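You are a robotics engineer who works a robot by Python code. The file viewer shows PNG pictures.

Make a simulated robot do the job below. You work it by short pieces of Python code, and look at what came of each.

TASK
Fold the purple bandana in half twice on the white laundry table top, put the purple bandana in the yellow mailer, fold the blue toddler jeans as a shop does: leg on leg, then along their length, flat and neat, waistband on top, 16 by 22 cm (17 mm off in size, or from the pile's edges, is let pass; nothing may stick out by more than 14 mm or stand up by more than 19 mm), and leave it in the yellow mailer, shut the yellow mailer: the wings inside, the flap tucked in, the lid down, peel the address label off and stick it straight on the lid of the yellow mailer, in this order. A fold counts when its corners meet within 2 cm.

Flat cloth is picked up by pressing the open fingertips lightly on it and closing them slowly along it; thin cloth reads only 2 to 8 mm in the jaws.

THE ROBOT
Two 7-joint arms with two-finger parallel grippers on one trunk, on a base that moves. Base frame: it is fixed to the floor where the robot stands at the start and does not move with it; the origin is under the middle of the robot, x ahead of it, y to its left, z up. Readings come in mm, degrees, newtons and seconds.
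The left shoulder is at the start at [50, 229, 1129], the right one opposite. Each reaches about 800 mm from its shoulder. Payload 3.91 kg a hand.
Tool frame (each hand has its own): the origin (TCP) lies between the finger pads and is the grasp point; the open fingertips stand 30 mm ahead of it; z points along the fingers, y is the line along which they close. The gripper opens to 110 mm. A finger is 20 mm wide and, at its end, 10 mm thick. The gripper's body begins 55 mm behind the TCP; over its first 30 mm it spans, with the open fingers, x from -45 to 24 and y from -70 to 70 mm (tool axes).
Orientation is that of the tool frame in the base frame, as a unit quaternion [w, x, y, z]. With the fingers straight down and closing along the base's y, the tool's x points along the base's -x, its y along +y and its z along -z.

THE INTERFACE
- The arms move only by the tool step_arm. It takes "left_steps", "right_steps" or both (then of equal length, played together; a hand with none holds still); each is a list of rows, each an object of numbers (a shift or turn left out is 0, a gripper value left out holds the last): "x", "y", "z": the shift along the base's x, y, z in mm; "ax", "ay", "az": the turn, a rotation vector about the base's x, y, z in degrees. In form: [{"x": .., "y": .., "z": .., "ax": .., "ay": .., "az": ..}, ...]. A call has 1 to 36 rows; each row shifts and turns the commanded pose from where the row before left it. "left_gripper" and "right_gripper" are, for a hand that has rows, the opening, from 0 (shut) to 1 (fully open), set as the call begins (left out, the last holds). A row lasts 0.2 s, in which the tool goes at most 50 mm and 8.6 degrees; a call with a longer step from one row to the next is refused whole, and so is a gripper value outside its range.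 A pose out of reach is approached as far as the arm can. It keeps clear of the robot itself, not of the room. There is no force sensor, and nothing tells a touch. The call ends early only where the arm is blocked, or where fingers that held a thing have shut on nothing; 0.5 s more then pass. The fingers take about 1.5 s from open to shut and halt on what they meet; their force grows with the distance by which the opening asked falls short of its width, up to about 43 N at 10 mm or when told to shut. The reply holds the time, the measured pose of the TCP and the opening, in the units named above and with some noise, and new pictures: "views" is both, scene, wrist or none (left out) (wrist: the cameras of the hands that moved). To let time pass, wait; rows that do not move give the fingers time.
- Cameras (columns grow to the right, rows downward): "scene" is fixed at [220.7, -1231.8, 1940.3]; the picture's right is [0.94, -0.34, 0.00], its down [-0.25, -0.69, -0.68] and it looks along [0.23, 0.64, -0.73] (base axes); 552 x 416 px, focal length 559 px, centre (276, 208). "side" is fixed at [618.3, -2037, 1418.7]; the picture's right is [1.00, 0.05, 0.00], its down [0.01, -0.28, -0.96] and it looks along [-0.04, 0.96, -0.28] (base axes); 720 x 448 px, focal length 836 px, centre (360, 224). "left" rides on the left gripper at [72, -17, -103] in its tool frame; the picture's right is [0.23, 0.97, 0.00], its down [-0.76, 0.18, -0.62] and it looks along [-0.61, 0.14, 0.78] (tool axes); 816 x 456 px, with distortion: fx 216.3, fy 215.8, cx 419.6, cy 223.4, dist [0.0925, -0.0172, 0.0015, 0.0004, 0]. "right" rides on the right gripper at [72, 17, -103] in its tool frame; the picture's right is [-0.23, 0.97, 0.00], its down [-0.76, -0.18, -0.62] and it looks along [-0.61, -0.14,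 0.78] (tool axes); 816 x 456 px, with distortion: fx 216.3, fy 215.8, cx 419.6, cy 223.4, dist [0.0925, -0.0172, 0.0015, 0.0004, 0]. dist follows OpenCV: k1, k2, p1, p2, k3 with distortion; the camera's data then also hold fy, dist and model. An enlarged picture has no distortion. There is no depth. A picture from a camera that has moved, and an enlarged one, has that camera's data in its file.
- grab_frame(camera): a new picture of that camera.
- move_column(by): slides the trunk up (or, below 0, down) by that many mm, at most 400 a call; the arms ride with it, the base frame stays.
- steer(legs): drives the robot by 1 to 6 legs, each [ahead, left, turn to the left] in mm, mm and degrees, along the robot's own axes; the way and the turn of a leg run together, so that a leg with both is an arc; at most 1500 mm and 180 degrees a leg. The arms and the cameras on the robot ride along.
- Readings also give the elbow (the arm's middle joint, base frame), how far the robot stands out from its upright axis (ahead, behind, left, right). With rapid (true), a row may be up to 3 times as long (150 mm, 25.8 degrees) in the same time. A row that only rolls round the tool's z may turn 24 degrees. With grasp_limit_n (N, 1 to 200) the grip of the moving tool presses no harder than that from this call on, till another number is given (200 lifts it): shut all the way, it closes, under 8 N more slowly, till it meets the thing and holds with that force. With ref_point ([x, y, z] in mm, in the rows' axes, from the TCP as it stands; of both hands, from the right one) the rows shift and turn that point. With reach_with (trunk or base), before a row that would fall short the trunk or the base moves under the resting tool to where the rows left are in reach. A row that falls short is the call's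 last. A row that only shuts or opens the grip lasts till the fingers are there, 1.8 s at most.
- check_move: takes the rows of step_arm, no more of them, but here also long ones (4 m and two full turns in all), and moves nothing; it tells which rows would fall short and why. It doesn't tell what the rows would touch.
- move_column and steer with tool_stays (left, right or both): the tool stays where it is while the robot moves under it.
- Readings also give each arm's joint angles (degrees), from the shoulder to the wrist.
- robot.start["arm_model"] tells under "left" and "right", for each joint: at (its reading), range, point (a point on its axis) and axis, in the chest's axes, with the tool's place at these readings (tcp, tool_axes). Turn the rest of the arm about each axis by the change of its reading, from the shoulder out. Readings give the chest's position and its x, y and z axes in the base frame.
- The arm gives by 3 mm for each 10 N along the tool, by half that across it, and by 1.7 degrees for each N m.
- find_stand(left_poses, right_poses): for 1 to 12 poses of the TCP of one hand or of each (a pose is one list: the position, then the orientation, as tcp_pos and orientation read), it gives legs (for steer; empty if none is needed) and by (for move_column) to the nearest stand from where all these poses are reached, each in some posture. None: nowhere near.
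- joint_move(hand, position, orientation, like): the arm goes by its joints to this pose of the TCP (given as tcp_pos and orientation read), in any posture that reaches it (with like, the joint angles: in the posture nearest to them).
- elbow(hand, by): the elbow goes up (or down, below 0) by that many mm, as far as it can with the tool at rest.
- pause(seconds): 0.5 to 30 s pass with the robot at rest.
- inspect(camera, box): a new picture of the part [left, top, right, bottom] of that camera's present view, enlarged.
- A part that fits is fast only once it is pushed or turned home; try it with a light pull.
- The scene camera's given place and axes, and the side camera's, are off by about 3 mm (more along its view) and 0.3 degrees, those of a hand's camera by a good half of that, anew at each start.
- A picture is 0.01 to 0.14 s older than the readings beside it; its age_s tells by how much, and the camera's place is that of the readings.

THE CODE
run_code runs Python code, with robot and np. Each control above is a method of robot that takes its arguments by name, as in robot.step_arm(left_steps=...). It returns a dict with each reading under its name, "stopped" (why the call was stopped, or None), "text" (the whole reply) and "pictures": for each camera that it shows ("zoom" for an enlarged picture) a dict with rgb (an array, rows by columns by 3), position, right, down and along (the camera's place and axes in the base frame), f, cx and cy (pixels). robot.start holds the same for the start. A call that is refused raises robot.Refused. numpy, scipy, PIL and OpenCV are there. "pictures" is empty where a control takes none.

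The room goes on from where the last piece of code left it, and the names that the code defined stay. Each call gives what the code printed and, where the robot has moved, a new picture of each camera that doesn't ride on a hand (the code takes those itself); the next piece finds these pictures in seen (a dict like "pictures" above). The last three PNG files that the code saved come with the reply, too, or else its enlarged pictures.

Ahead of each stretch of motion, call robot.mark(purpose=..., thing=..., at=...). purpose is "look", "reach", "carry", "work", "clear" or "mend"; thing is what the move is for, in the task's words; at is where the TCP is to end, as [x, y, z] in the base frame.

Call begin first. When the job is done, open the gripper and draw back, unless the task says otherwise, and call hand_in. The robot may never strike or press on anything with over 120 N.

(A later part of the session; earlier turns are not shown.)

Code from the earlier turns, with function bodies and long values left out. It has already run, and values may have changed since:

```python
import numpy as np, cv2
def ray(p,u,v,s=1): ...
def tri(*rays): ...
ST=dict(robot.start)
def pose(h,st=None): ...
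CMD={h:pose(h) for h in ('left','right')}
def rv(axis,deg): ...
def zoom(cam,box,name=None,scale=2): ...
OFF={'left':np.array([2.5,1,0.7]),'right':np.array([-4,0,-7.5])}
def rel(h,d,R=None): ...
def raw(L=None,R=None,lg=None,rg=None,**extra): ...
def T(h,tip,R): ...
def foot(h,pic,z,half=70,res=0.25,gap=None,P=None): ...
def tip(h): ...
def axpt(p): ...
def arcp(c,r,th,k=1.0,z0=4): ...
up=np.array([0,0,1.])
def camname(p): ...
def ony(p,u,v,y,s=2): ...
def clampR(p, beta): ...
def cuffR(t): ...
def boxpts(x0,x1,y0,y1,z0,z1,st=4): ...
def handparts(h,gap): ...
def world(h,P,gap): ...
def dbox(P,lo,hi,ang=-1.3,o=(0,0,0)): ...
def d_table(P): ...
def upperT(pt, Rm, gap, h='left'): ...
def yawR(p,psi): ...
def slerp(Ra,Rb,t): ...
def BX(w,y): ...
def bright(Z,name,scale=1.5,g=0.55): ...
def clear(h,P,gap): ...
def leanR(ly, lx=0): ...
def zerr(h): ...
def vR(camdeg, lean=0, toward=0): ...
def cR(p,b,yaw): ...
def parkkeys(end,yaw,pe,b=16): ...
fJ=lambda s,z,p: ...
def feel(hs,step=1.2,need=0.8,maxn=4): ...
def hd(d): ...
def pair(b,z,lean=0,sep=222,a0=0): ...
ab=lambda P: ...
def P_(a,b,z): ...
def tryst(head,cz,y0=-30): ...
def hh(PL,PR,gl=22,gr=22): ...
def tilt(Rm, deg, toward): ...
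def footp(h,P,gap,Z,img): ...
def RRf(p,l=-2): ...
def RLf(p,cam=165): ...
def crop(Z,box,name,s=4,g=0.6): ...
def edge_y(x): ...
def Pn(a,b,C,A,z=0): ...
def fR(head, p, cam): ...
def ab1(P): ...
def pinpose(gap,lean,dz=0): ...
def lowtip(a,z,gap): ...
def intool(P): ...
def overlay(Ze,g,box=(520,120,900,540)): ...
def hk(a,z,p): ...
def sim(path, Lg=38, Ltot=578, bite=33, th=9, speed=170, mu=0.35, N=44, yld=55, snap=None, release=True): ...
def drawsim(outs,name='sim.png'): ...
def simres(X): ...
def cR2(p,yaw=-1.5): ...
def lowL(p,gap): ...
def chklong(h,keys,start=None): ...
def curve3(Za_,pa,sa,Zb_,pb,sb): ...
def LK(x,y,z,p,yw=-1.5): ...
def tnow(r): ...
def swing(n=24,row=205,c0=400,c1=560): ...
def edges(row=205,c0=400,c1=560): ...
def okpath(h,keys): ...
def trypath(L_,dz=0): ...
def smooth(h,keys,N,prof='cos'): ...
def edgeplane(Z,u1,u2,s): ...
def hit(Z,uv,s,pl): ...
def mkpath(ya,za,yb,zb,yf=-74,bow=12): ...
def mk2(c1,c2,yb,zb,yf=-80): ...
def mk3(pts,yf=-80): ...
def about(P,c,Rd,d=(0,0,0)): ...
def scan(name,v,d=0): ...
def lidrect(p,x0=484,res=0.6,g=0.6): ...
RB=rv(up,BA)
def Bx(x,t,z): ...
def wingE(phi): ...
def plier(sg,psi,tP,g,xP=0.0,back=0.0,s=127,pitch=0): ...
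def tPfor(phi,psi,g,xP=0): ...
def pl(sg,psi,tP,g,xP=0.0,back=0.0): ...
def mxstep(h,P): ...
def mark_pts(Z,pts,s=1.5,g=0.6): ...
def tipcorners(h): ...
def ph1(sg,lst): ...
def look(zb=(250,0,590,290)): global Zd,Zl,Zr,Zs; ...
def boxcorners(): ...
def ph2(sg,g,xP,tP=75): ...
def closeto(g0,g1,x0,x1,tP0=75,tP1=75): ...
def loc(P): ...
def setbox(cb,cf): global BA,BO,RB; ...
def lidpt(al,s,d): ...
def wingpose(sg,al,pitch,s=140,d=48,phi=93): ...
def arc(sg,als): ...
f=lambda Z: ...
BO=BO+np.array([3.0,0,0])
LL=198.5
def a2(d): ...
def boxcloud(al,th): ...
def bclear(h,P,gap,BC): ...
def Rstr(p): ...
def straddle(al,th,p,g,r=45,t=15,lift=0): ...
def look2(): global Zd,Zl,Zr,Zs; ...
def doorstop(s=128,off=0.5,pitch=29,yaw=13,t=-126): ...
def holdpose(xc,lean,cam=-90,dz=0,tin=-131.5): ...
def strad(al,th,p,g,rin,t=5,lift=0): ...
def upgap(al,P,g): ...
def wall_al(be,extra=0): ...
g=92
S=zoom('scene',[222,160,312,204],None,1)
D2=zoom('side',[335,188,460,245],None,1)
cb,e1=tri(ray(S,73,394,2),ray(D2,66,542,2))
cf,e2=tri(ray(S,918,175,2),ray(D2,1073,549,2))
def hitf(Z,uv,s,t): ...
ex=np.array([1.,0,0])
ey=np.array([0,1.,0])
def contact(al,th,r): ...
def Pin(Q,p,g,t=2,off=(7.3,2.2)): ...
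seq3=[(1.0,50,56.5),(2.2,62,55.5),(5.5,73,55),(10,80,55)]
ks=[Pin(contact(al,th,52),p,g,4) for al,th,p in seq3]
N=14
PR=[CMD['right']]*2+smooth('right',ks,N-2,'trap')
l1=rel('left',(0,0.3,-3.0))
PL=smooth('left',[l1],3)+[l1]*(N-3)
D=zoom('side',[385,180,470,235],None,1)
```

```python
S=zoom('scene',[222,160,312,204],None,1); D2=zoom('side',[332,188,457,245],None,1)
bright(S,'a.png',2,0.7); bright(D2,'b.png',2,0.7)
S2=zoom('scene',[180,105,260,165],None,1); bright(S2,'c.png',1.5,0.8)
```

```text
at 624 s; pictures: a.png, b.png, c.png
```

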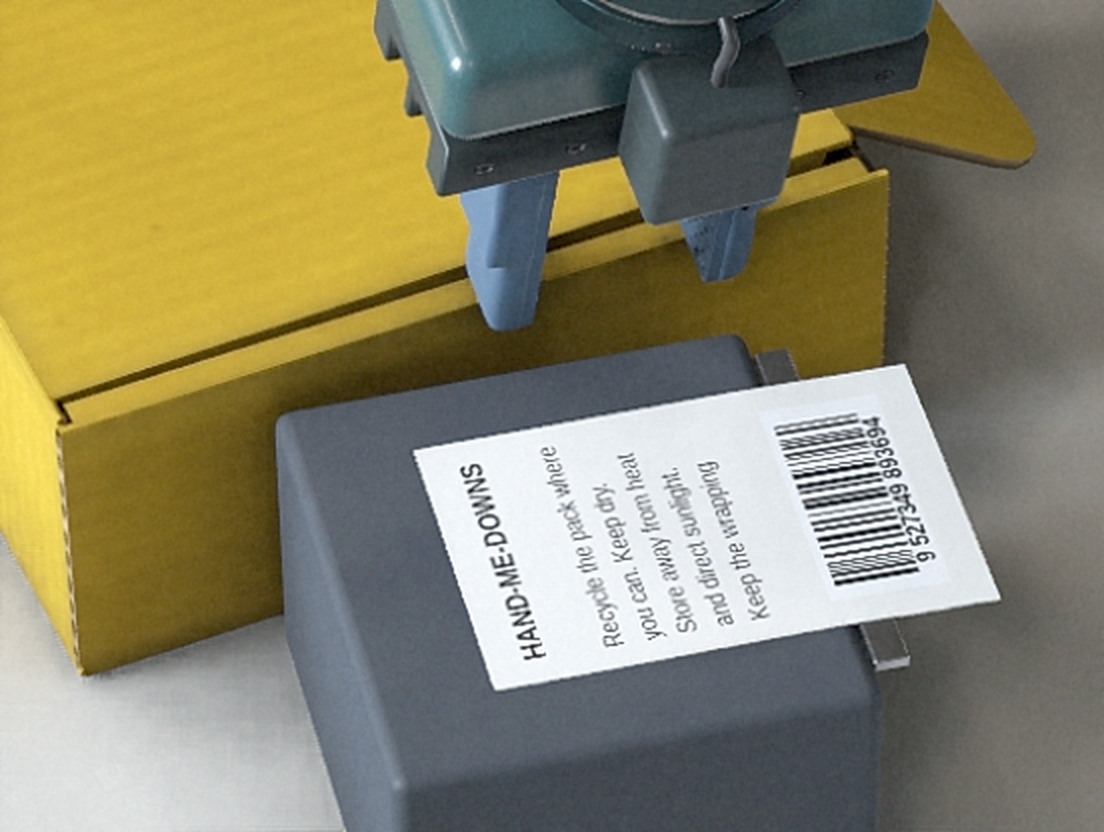

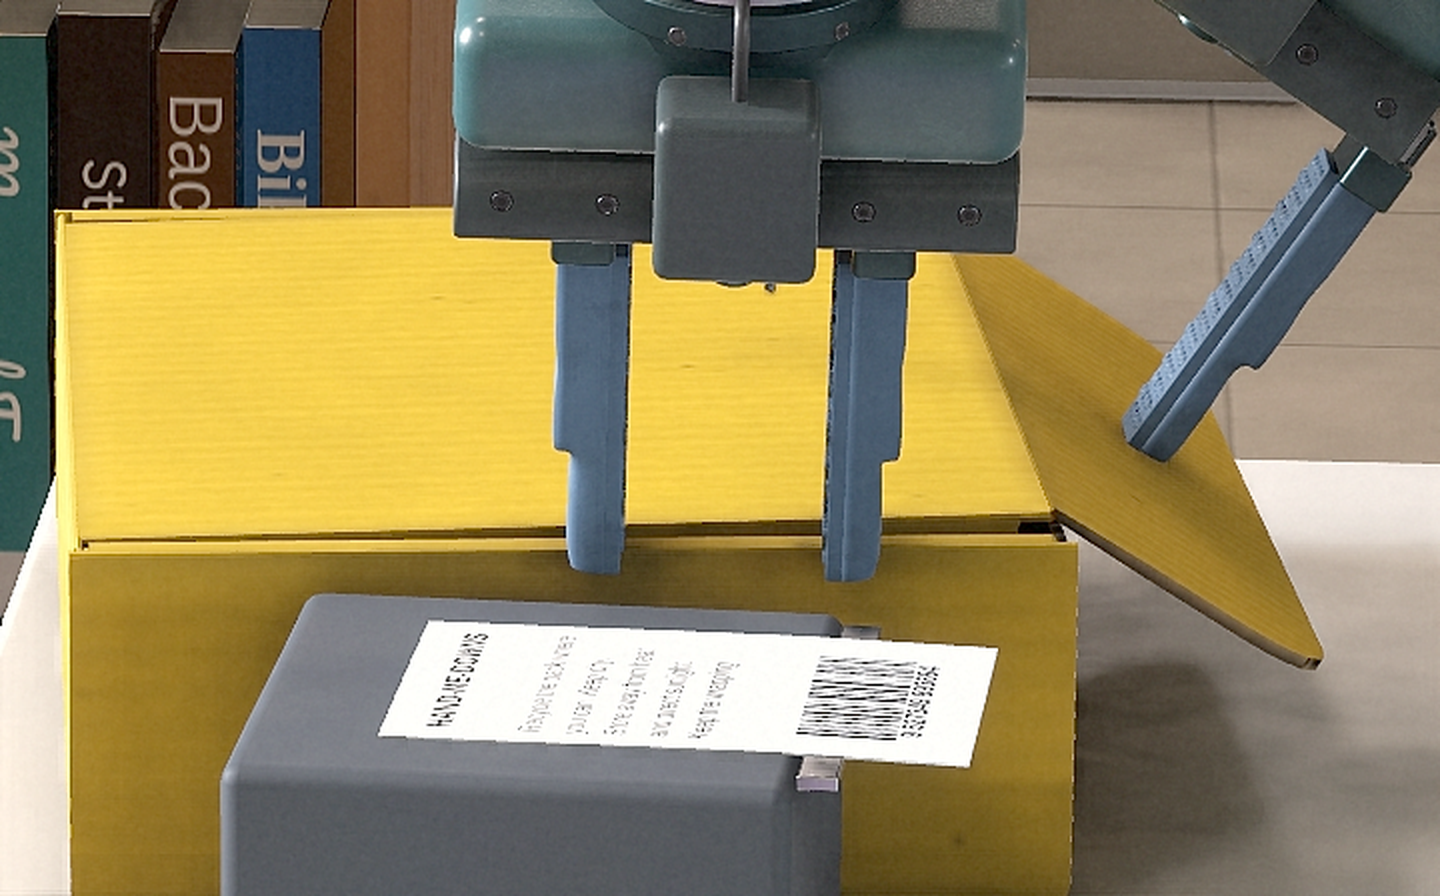

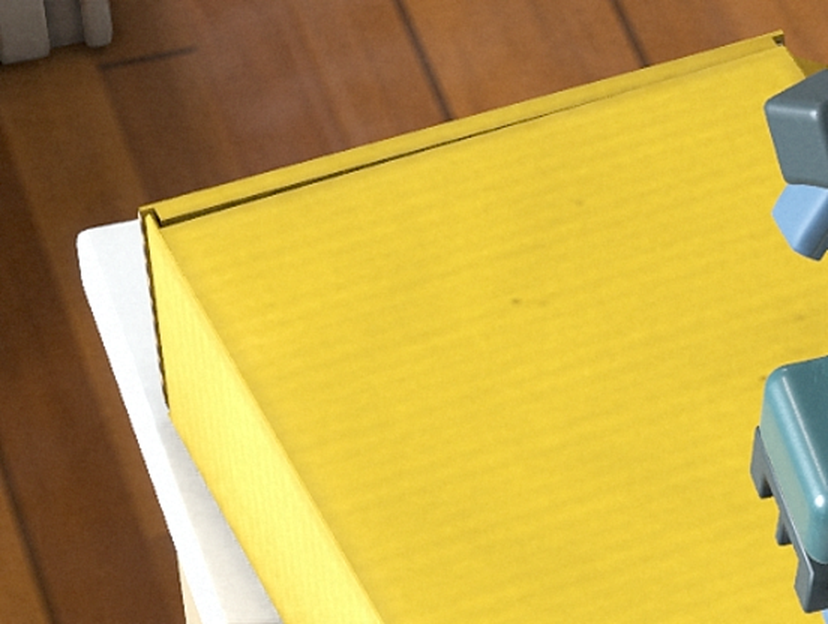

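```python
cb,e1=tri(ray(S,62,429,2),ray(D2,72,552,2)); cf,e2=tri(ray(S,888,171,2),ray(D2,1077,544,2))
print(cb,e1,cf,e2); setbox(cb,cf)
print('crease',hitf(D2,(1056,510),2,-122),'flap',hitf(D2,(1250,624),2,-122),'far back',hitf(D2,(55,211),2,138))
print('finger inner',hitf(D2,(1126,442),2,-8))
print(np.round([loc(c) for c in tipcorners('right')],1)); print(np.round([loc(c) for c in tipcorners('left')],1))
print(Bx(0,138,0),Bx(0,-138,0),Bx(102,0,0))
print(robot.start.keys()); print([k for k in ST])
```

```text
[ 472.4 -160.9  858.7] [0.2, 0.2] [ 677.2 -143.1  858.3] [0.3, 0.3]
BO [460.9 -23.6 858.5] BA 5.11 len 205.6
crease [ 202.  -122.     2.1] flap [ 242.9 -122.   -22.9] far back [ -1.  138.    0.2]
finger inner [230.6  -8.  -16.1]
[[152.6  -7.   35.8]
 [144.4  -6.5  41.4]
 [153.9  12.9  35.8]
 [145.7  13.4  41.4]
 [228.1 -11.7 -16.2]
 [236.4 -12.2 -21.9]
 [229.4   8.2 -16.2]
 [237.6   7.7 -21.9]]
[[ 111.6 -147.2   -3.7]
 [ 101.7 -146.4   -3.5]
 [ 113.3 -128.     1.6]
 [ 103.3 -127.2    1.7]
 [ 151.6 -150.5   -4.3]
 [ 161.5 -151.3   -4.4]
 [ 153.2 -131.3    1. ]
 [ 163.2 -132.1    0.8]]
[448.63499424 113.8239856  858.5       ] [ 473.20497156 -161.08020901  858.5       ] [562.51501134 -14.54790269 858.5       ]
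dict_keys(['stopped', 'text', 'time', 'left_tcp_pos', 'left_orientation', 'left_finger_gap', 'left_joint angles', 'left_elbow', 'right_tcp_pos', 'right_orientation', 'right_finger_gap', 'right_joint angles', 'right_elbow', 'trunk travel left (down, up)', 'robot x, y, heading', 'stands out', 'chest position', 'chest axes', 'pictures', 'arm_model'])
['stopped', 'text', 'time', 'left_tcp_pos', 'left_orientation', 'left_finger_gap', 'left_joint angles', 'left_elbow', 'right_tcp_pos', 'right_orientation', 'right_finger_gap', 'right_joint angles', 'right_elbow', 'trunk travel left (down, up)', 'robot x, y, heading', 'stands out', 'chest position', 'chest axes', 'pictures', 'arm_model', "left joints allow a turn about the tool's z of", "right joints allow a turn about the tool's z of", 'stopped in leg 1', 'cut short', 'stopped in leg 2']
at 624 s; pictures: none, as the robot has not moved
```

```python
def Qin(al,th,r,p):
    be=th-al; h=10*np.sin(np.radians(max(0,(90-p)-be))); return contact(al,th,r)+h*a2(al-th+90)
tR=-35
r1=Pin(Qin(0,22,38,56),56,92,-3,(4.5,0.7)); r2=Pin(Qin(0,15,59,57),57,92,tR,(4.5,0.7))
Hh=holdpose(130,13,90,4,-130.5)
l1=rel('left',(-0.5,-0.5,9.5))
N=14
PR=smooth('right',[r1,r2],9)+[r2]*(N-9); PL=[CMD['left']]*6+smooth('left',[l1,Hh],N-6)
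print(mxstep('right',PR),mxstep('left',PL),okpath('left',[Hh])[:100],okpath('right',[r2])[:100], hh(Hh,r2,100,92))
P=Pin(contact(24,106,59),57,70,tR); print(hh(holdpose(130,13,90,0,-130.5),P,100,70))
print((Hh[0]-CMD['left'][0]).round(1))
```

```text
(np.float64(11.5), np.float64(1.8)) (np.float64(5.3), np.float64(1.9)) every row is in reach every row is in reach (79, 'rail', 'back')
(25, 'cam', 'rail')
[-4.5 -2.  12.4]
at 624 s; pictures: scene, side
```

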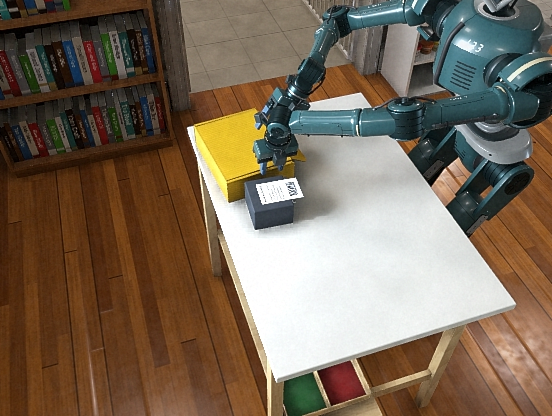

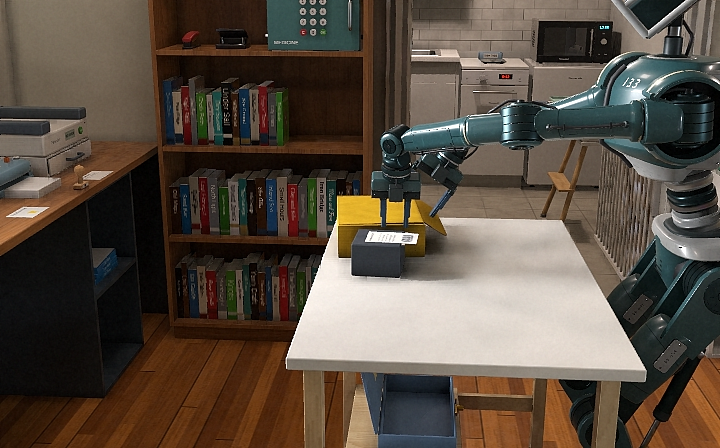

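```python
robot.mark(purpose='mend',thing='yellow mailer',at=[float(v) for v in r2[0]])
raw(L=PL,R=PR)
look2()
S=zoom('scene',[222,160,312,204],None,1); D2=zoom('side',[332,188,457,245],None,1)
bright(S,'a.png',2,0.7); bright(D2,'b.png',2,0.7)
```

```text
left [ 607.5 -157.2  890.1] err [ 0.4  0.7 -0.2] [-0.3  0.1 -0. ] gap 40.1 elb [856.0, -363.0, 1138.0] q [87.3, -4.8, -110.9, 31.9, -63.7, 68.5, -50.2]
right [698.3 -36.9 903.6] err [ 0.3 -0.9 -1. ] [-0.2 -0.2  0.1] gap 91.5 elb [960.8, 227.0, 1043.9] q [61.6, 38.9, -72.6, 106.9, -138.6, 76.7, 148.3]
t 627.0 base [1217.4, -193.2, 177.6] chest [1219.8, -193.2, 1159.5] out [670.0, 300.0, 300.0, 470.0] stopped None
at 627 s; pictures: scene, side, c.png, a.png, b.png
```

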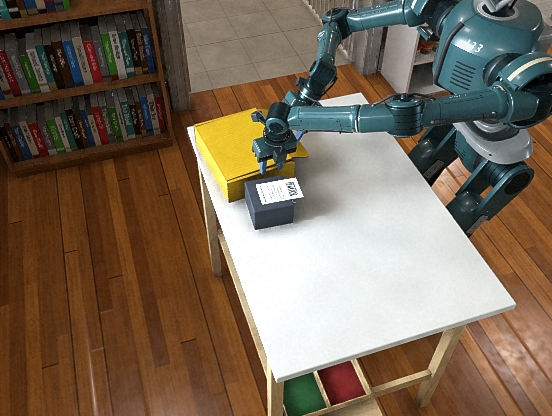

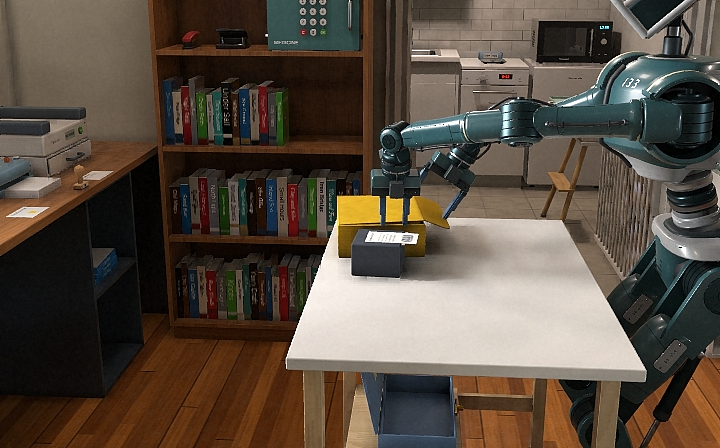

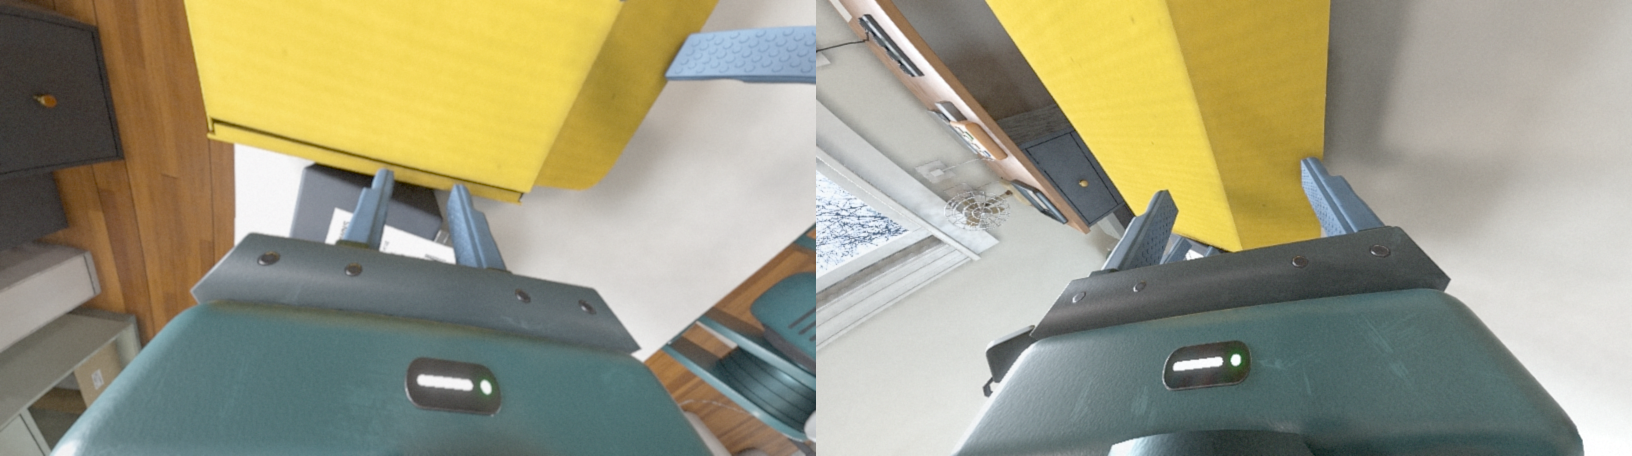

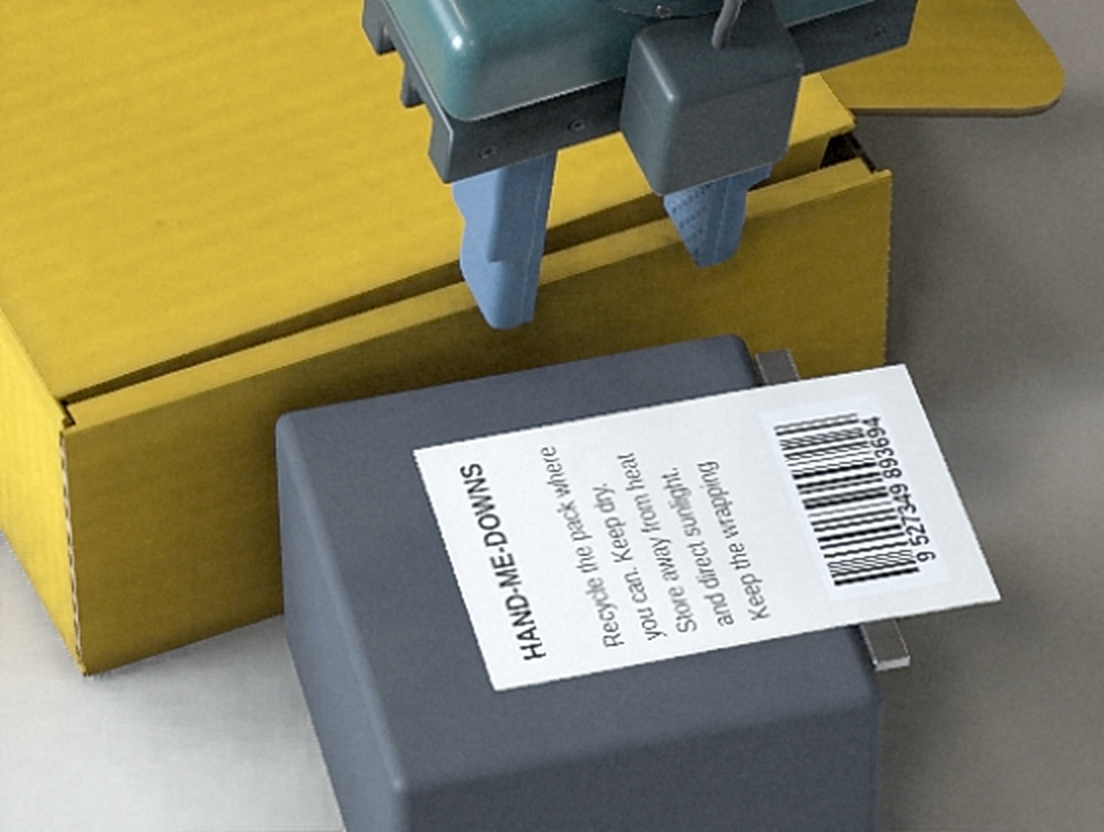

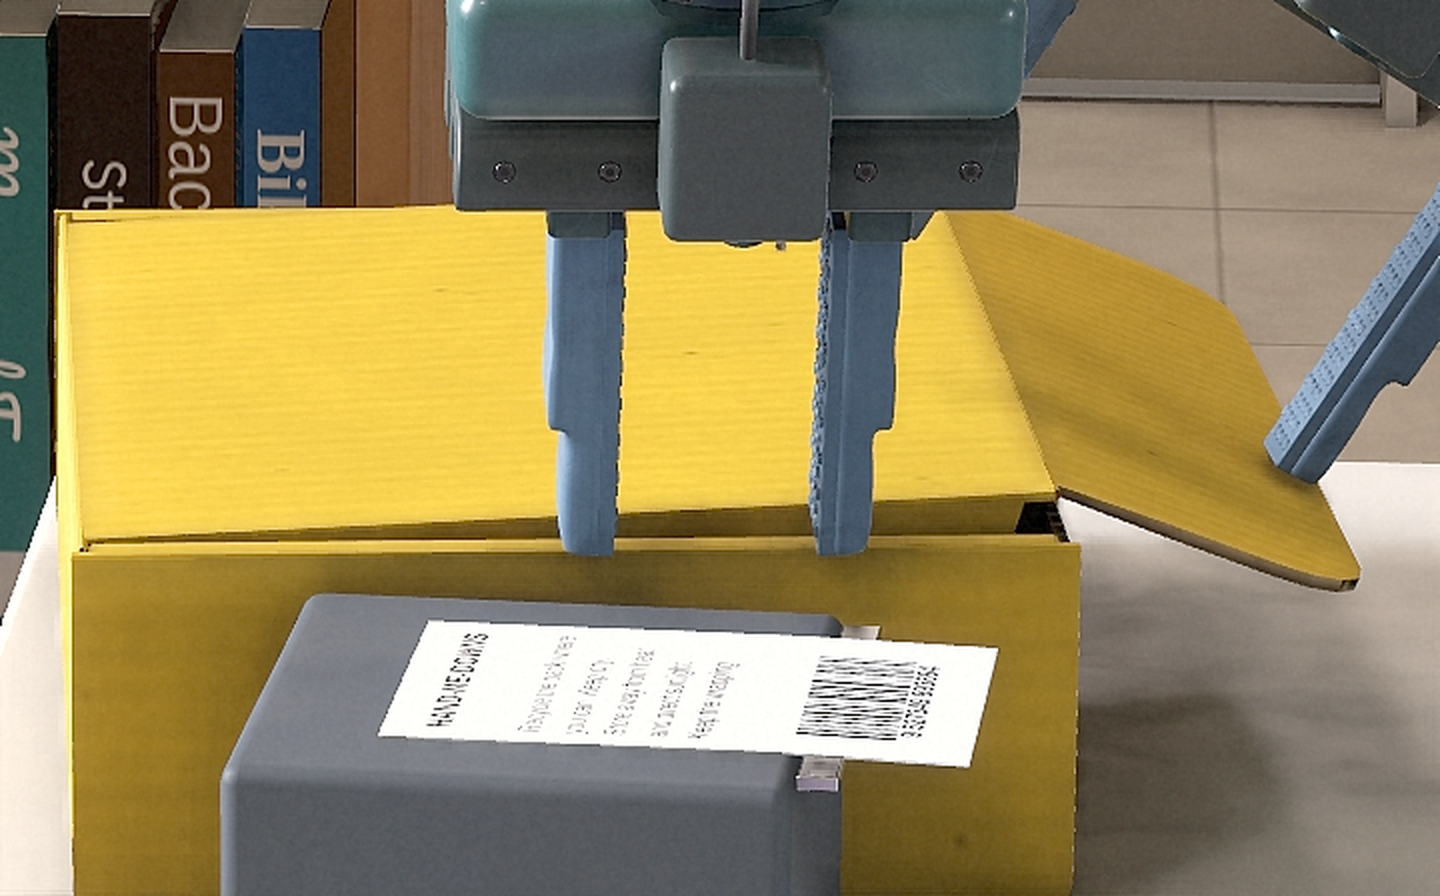

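```python
Hm=holdpose(130,13,90,1.5,-130.5); Hp=holdpose(130,13,90,-11,-131.5)
BOn=np.array([485,-5,858.5]); RBn=rv(up,-0.5); Rd=RBn@RB.T
mv=lambda P: (BOn+Rd@(P[0]+OFF['left']-BO)-OFF['left'], Rd@P[1])
Hd=mv(Hp); Rr=mv(CMD['right'])
c0=CMD['left']; A=smooth('left',[Hm],4); CMD['left']=Hm; B=smooth('left',[Hp],5); CMD['left']=Hp; C_=smooth('left',[Hd],11); CMD['left']=c0
PL=A+B+C_; PR=[CMD['right']]*9+smooth('right',[Rr],11)
print(mxstep('left',PL),okpath('left',[Hm,Hp,Hd])[:100])
robot.mark(purpose='mend',thing='yellow mailer',at=[float(v) for v in Hd[0]])
raw(L=PL,R=PR,lg=100)
look2()
S=zoom('scene',[222,160,312,204],None,1); D2=zoom('side',[335,188,465,245],None,1)
bright(S,'a.png',2,0.7); bright(D2,'b.png',2,0.7)
```

```text
(np.float64(4.9), np.float64(1.0)) every row is in reach
left [ 612.7 -154.4  885.6] err [-4.5 -0.8 10.5] [0.7 0.5 1. ] gap 100.0 elb [856.0, -365.9, 1135.0] q [86.5, -4.2, -110.0, 32.9, -63.9, 67.9, -54.5]
right [720.6 -41.2 904. ] err [ 1.  -1.1 -0.6] [-0.   0.   0.3] gap 91.5 elb [961.0, 225.1, 1041.9] q [61.0, 38.5, -73.8, 111.3, -142.0, 82.0, 157.0]
t 631.9 base [1217.3, -193.2, 177.6] chest [1220.7, -193.3, 1160.4] out [680.0, 300.0, 300.0, 470.0] stopped None
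at 632 s; pictures: scene, side, c.png, a.png, b.png
```

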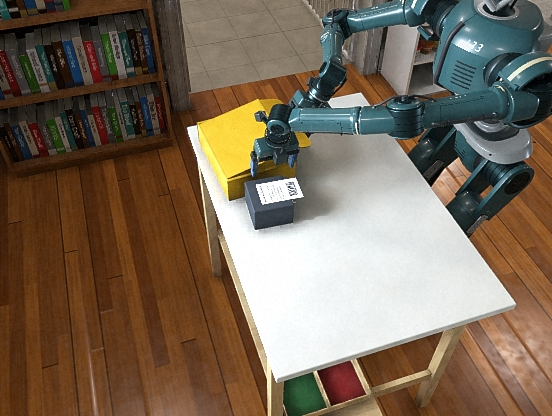

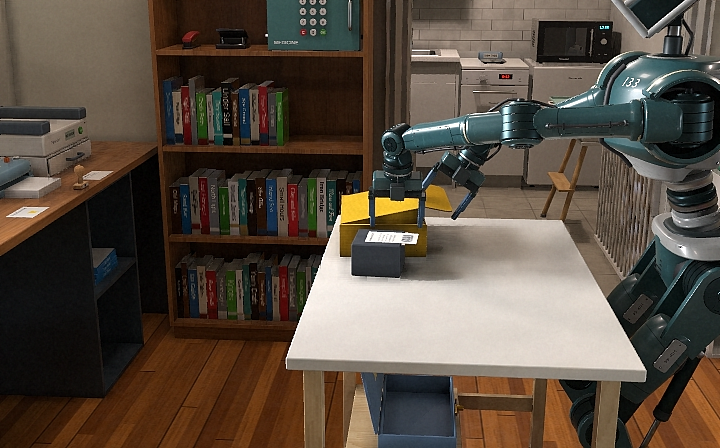

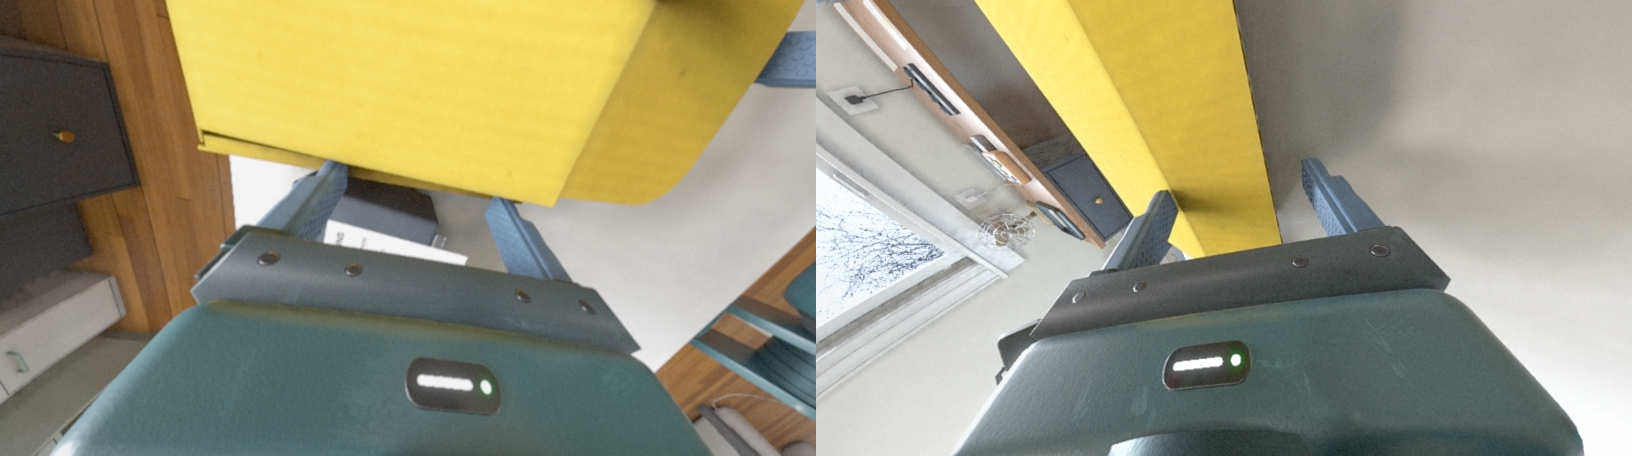

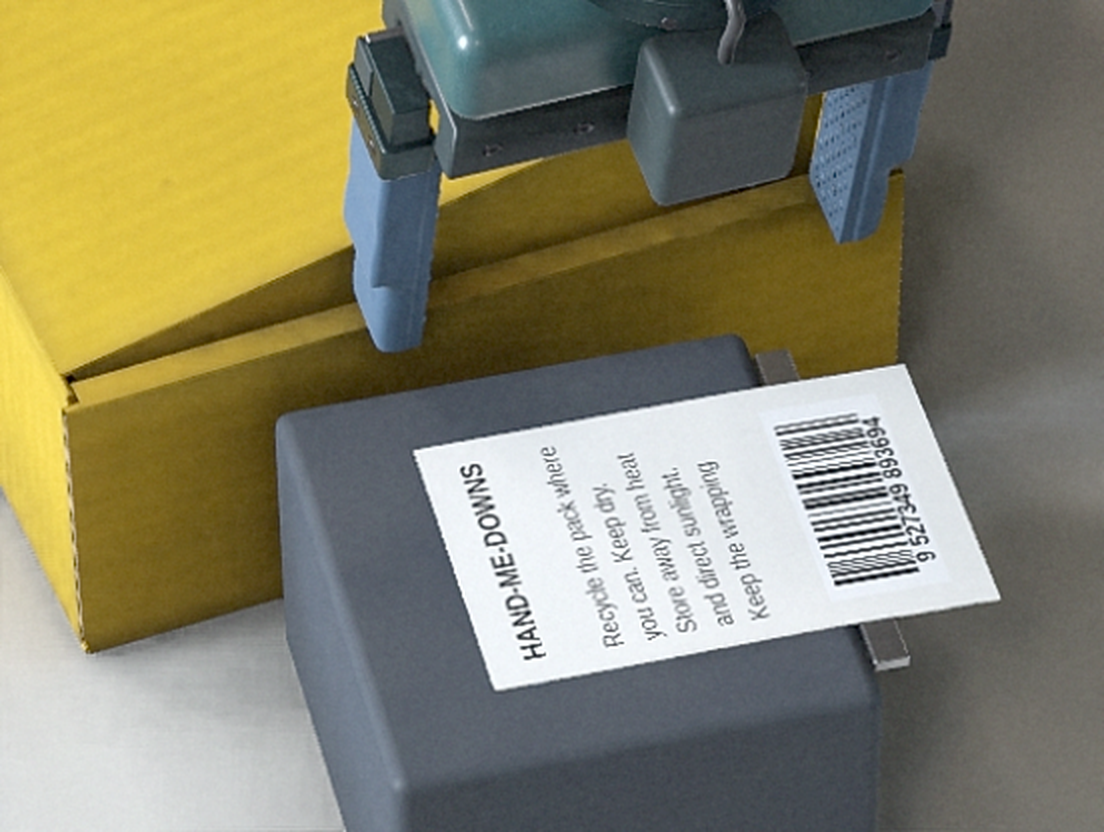

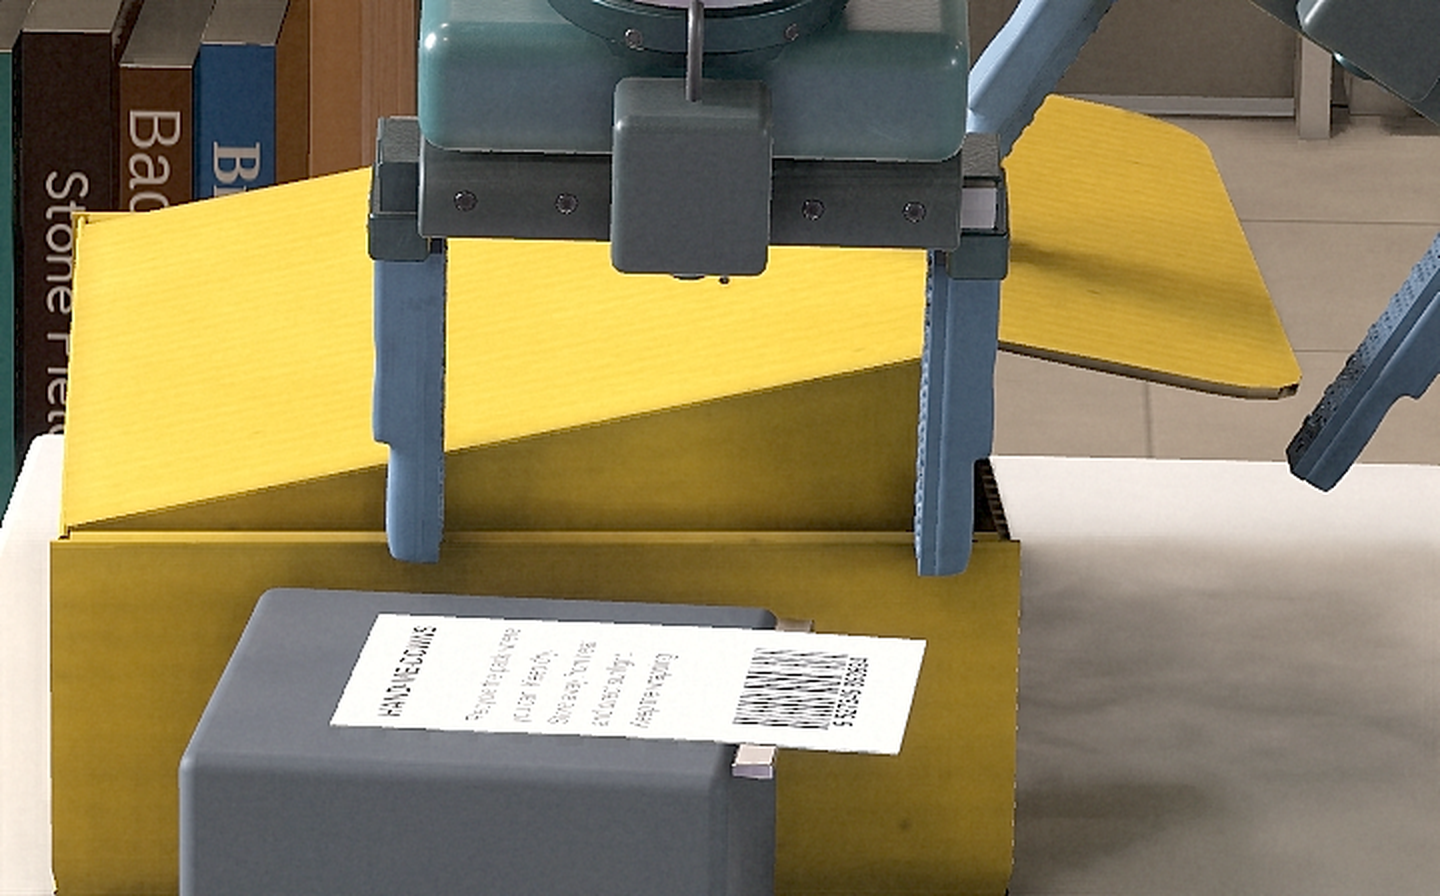

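```python
cb,e1=tri(ray(S,67,410,2),ray(D2,52,543,2)); cf,e2=tri(ray(S,903,172,2),ray(D2,1020,542,2))
print(cb,e1,cf,e2); setbox(cb,cf)
a_=hitf(D2,(915,356),2,-126); print('lid pt',a_,np.degrees(np.arctan2(a_[2]-1.3,a_[0]-3.5)))
f1=hitf(D2,(1002,341),2,-122); f2=hitf(D2,(1220,382),2,-122); print(f1,f2,np.degrees(np.arctan2(*(f2-f1)[[2,0]])))
print('edge',hitf(D2,(1299,377),2,-100),hitf(D2,(1207,147),2,100),'crease+y',hitf(D2,(1048,96),2,122))
print('finger inner',hitf(D2,(1292,474),2,-50))
print(np.round([loc(c) for c in tipcorners('right')],1)); print(np.round([loc(c) for c in tipcorners('left')],1))
```

```text
[ 475.3 -154.8  858. ] [0.2, 0.2] [ 680.7 -144.4  858.2] [0.0, 0.0]
BO [468.8 -17.2 858.5] BA 3.04 len 205.7
lid pt [ 182.6 -126.    37.3] 11.365290697869828
[ 201.4 -122.    39.5] [ 248.1 -122.    30.4] -11.02652614804591
edge [ 267.5 -100.    25.4] [267.5 100.   26.2] crease+y [231.6 122.   33.2]
finger inner [272.5 -50.  -10.8]
[[193.4 -45.9  37.7]
 [185.  -45.4  43.1]
 [194.5 -25.9  37.7]
 [186.1 -25.4  43.1]
 [270.  -50.2 -12.2]
 [278.3 -50.7 -17.6]
 [271.1 -30.2 -12.2]
 [279.5 -30.7 -17.6]]
[[  82.5 -146.4   -3.3]
 [  72.5 -145.9   -3.2]
 [  83.4 -126.9    1.5]
 [  73.4 -126.5    1.6]
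 [ 182.4 -150.7   -4.2]
 [ 192.4 -151.1   -4.2]
 [ 183.3 -131.3    0.6]
 [ 193.3 -131.7    0.5]]
at 632 s; pictures: none, as the robot has not moved
```

```python
def Epos(al,th): return np.array([3.5,0])+LL*a2(al)+70.7*a2(al-th)
def Qedge(al,th,p,e=9,gapn=0):
    c=a2(p-90); m=a2(al-th+90); return Epos(al,th)+(1.3*abs(m@c)+gapn)*c-e*a2(p)
def upc(al,Q,p,g):
    o=[]
    for k in (g,g+10):
        U=Q-k*a2(p-90); o.append(-(U[0]-3.5)*np.sin(np.radians(al))+U[1]*np.cos(np.radians(al))-1.3)
    return min(o)
g=100; tR=-38
seq4=[(12,22.4,79),(15,35,74),(18,48,68),(22,68,61),(25.5,88,59),(27,100,60),(26,107,62)]
for al,th,p in seq4:
    Q=Qedge(al,th,p); P=Pin(Q,p,g,tR,(6,0.8))
    print(al,th,p,'E',Epos(al,th).round(1),'Q',Q.round(1),'outer',(Q+10*a2(p-90)).round(1),'up',round(upc(al,Q,p,g),1),hh(holdpose(130,13,90,0,-131.5),P,100,g))
print(okpath('right',[Pin(Qedge(al,th,p),p,g,tR,(6,0.8)) for al,th,p in seq4])[:200])
```

```text
12 22.4 79 E [267.2  28.5] Q [265.5  19.7] outer [275.3  17.8] up 2.5 (32, 'cam', 'rail')
15 35 74 E [261.7  27.2] Q [259.3  18.5] outer [268.9  15.8] up 1.9 (34, 'cam', 'rail')
18 48 68 E [253.5  26. ] Q [250.3  17.6] outer [259.6  13.8] up 3.4 (36, 'cam', 'rail')
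22 68 61 E [236.7  23.5] Q [232.6  15.4] outer [241.4  10.6] up 4.9 (34, 'cam', 'rail')
25.5 88 59 E [215.3  22.7] Q [211.3  14.7] outer [219.8   9.5] up 5.9 (19, 'cam', 'rail')
27 100 60 E [201.   22.5] Q [197.3  14.3] outer [206.    9.3] up 7.3 (11, 'cam', 'rail')
26 107 62 E [193.   17.2] Q [189.7   8.8] outer [198.5   4.1] up 5.9 (10, 'cam', 'rail')
every row is in reach
at 632 s; pictures: scene, side
```

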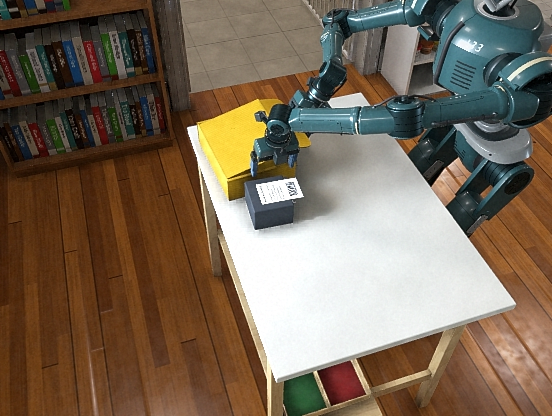

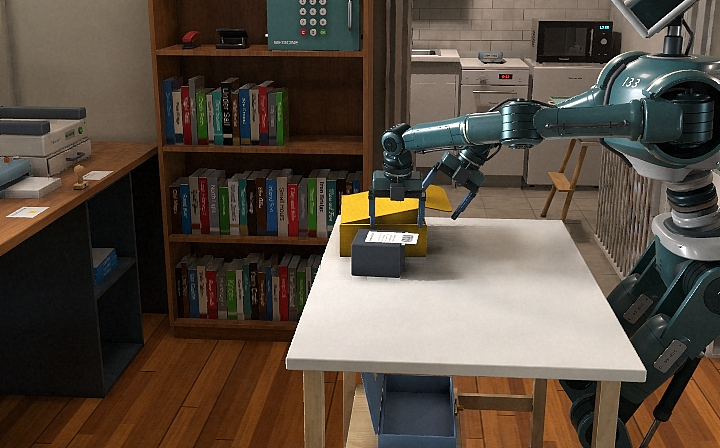

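```python
tR=-25
Ra=Pin(Qedge(12,22.4,80,9,2.5),80,g,tR,(3.3,0.6))
lu=(pose('left')[0]+np.array([0,-0.5,2.5]),CMD['left'][1])
Hm=holdpose(129,13,90,2.0,-131.5); Hp=holdpose(129,13,90,-13,-132.0)
c0=CMD['left']; A=smooth('left',[lu,Hm],7); CMD['left']=Hm; B=smooth('left',[Hp],6); CMD['left']=c0
PL=A+B; PR=smooth('right',[Ra],13)
print(mxstep('left',PL),mxstep('right',PR),(Hm[0]-lu[0]).round(1))
robot.mark(purpose='reach',thing='flap of the yellow mailer',at=[float(v) for v in Ra[0]])
raw(L=PL,R=PR,rg=g)
look2()
S=zoom('scene',[222,160,312,204],None,1); D2=zoom('side',[335,175,465,240],None,1)
bright(S,'a.png',2,0.7); bright(D2,'b.png',2,0.7)
```

```text
(np.float64(7.0), np.float64(1.6)) (np.float64(5.4), np.float64(3.6)) [-3.7 -2.7 -0. ]
left [ 609.3 -157.   884.9] err [ 0.2  1.1 12. ] [ 0.7 -0.2  0.1] gap 100.3 elb [857.1, -360.0, 1131.0] q [85.8, -5.4, -109.7, 29.6, -63.6, 68.9, -53.9]
right [693.2 -29.  922.3] err [ 1.1 -0.2 -0.6] [0.2 0.2 0.2] gap 100.6 elb [926.0, 192.1, 1067.9] q [69.0, 31.0, -69.2, 89.2, -115.7, 92.2, 137.1]
t 635.3 base [1217.4, -193.2, 177.6] chest [1221.8, -193.0, 1160.5] out [680.0, 300.0, 300.0, 440.0] stopped None
at 635 s; pictures: scene, side, c.png, a.png, b.png
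```

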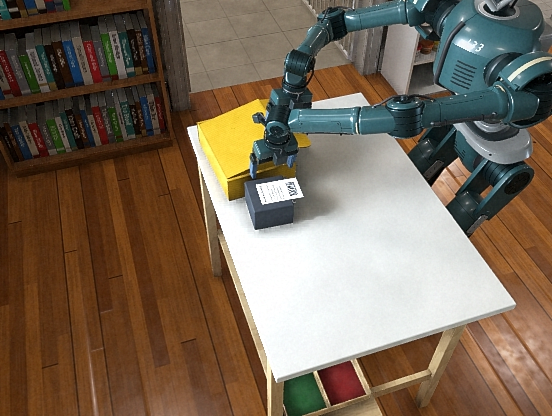

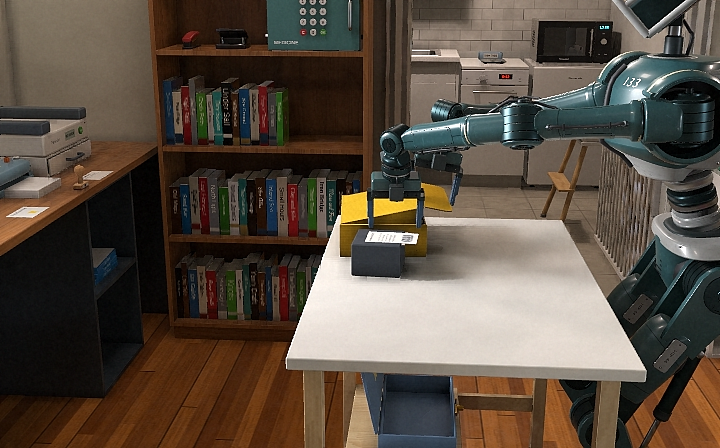

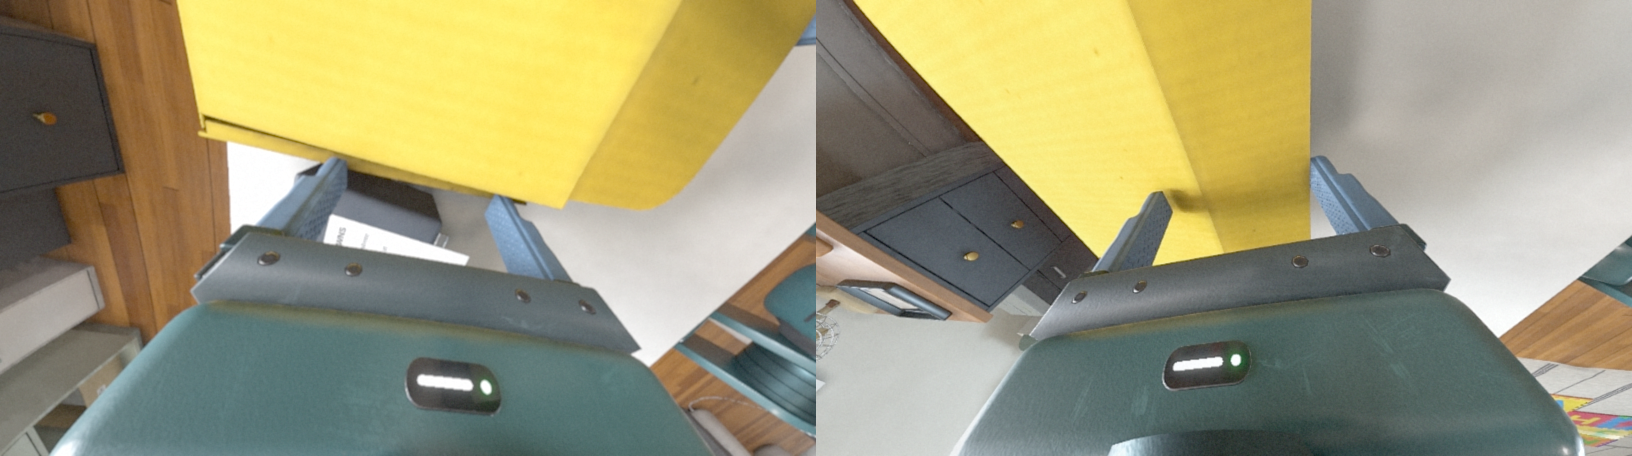

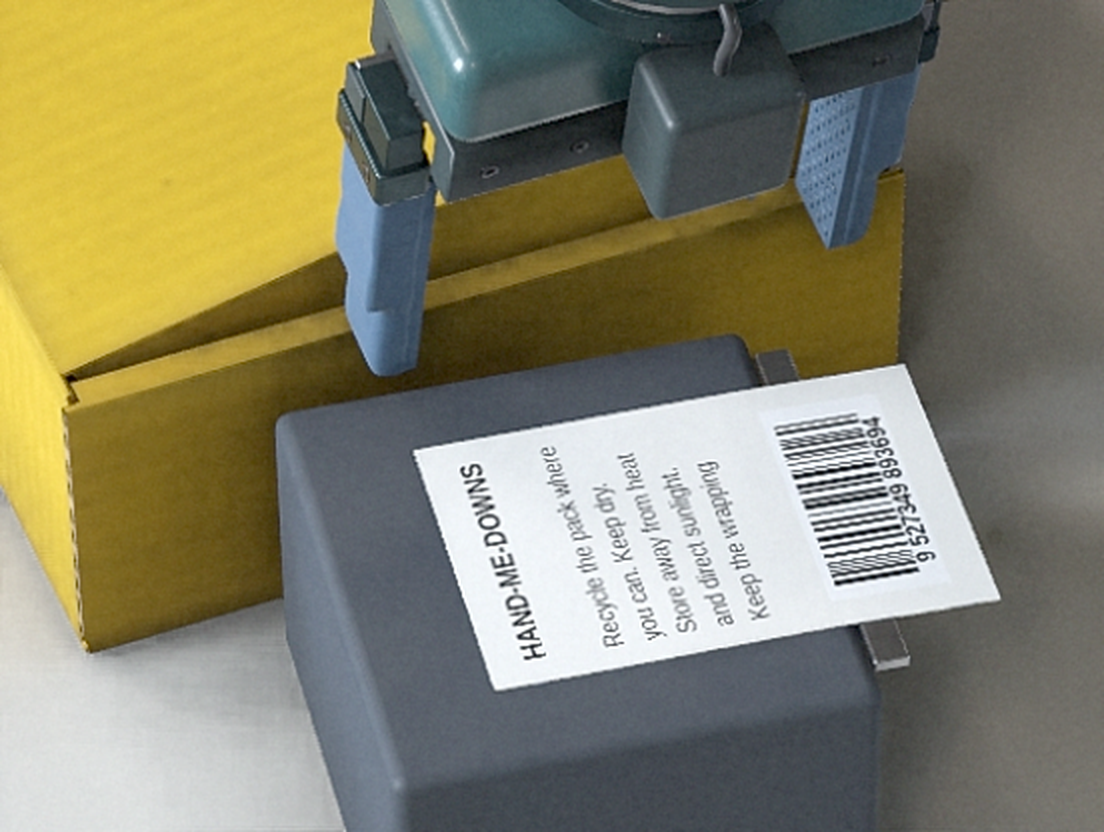

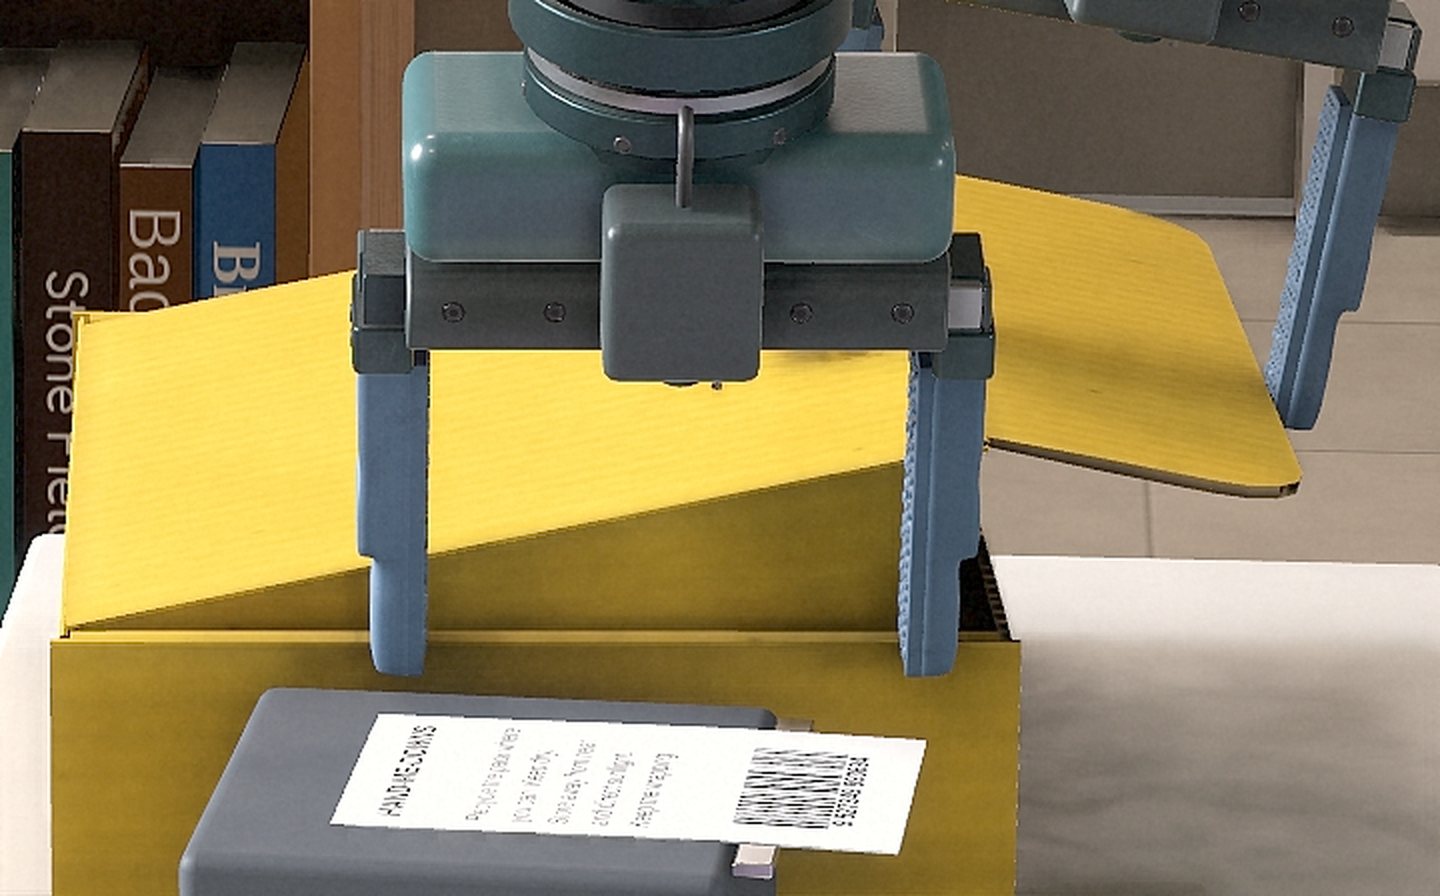

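```python
print('edge',hitf(D2,(1301,476),2,-100),hitf(D2,(1207,243),2,100),'finger',hitf(D2,(1283,428),2,-35),np.round([loc(c) for c in tipcorners('right')][4],1))
k0=Pin(Qedge(11.6,22.4,80,9,0),80,g,tR,(3.3,0.6))
ks=[k0]+[Pin(Qedge(al,th,p),p,g,tR,(o,0.6)) for (al,th,p),o in zip(seq4[1:4],(6,7.5,7.5))]
robot.mark(purpose='work',thing='flap of the yellow mailer',at=[float(v) for v in ks[-1][0]])
PR=smooth('right',ks,13,'trap'); print(mxstep('right',PR))
raw(R=PR)
look2()
D2=zoom('side',[335,165,465,240],None,1); bright(D2,'b.png',2,0.7)
```

```text
edge [ 267.9 -100.    25.6] [267.5 100.   27.2] finger [271.2 -35.   18.6] [266.1 -35.   17.8]
(np.float64(3.6), np.float64(2.2))
left [ 608.1 -157.5  885. ] err [-1.   0.6 12.1] [ 0.7 -0.1  0.5] gap 100.0 elb [856.9, -358.9, 1131.1] q [85.7, -5.5, -109.7, 29.2, -63.6, 68.8, -53.9]
right [670.4 -31.2 930.8] err [ 3.1 -1.1 -0.6] [-0.1 -0.7  0.5] gap 101.0 elb [941.0, 210.9, 1059.9] q [66.2, 35.1, -69.8, 98.1, -130.7, 80.7, 142.7]
t 638.2 base [1217.4, -193.2, 177.6] chest [1221.9, -192.9, 1160.4] out [680.0, 300.0, 300.0, 460.0] stopped None
at 638 s; pictures: scene, side, c.png, a.png, b.png
```

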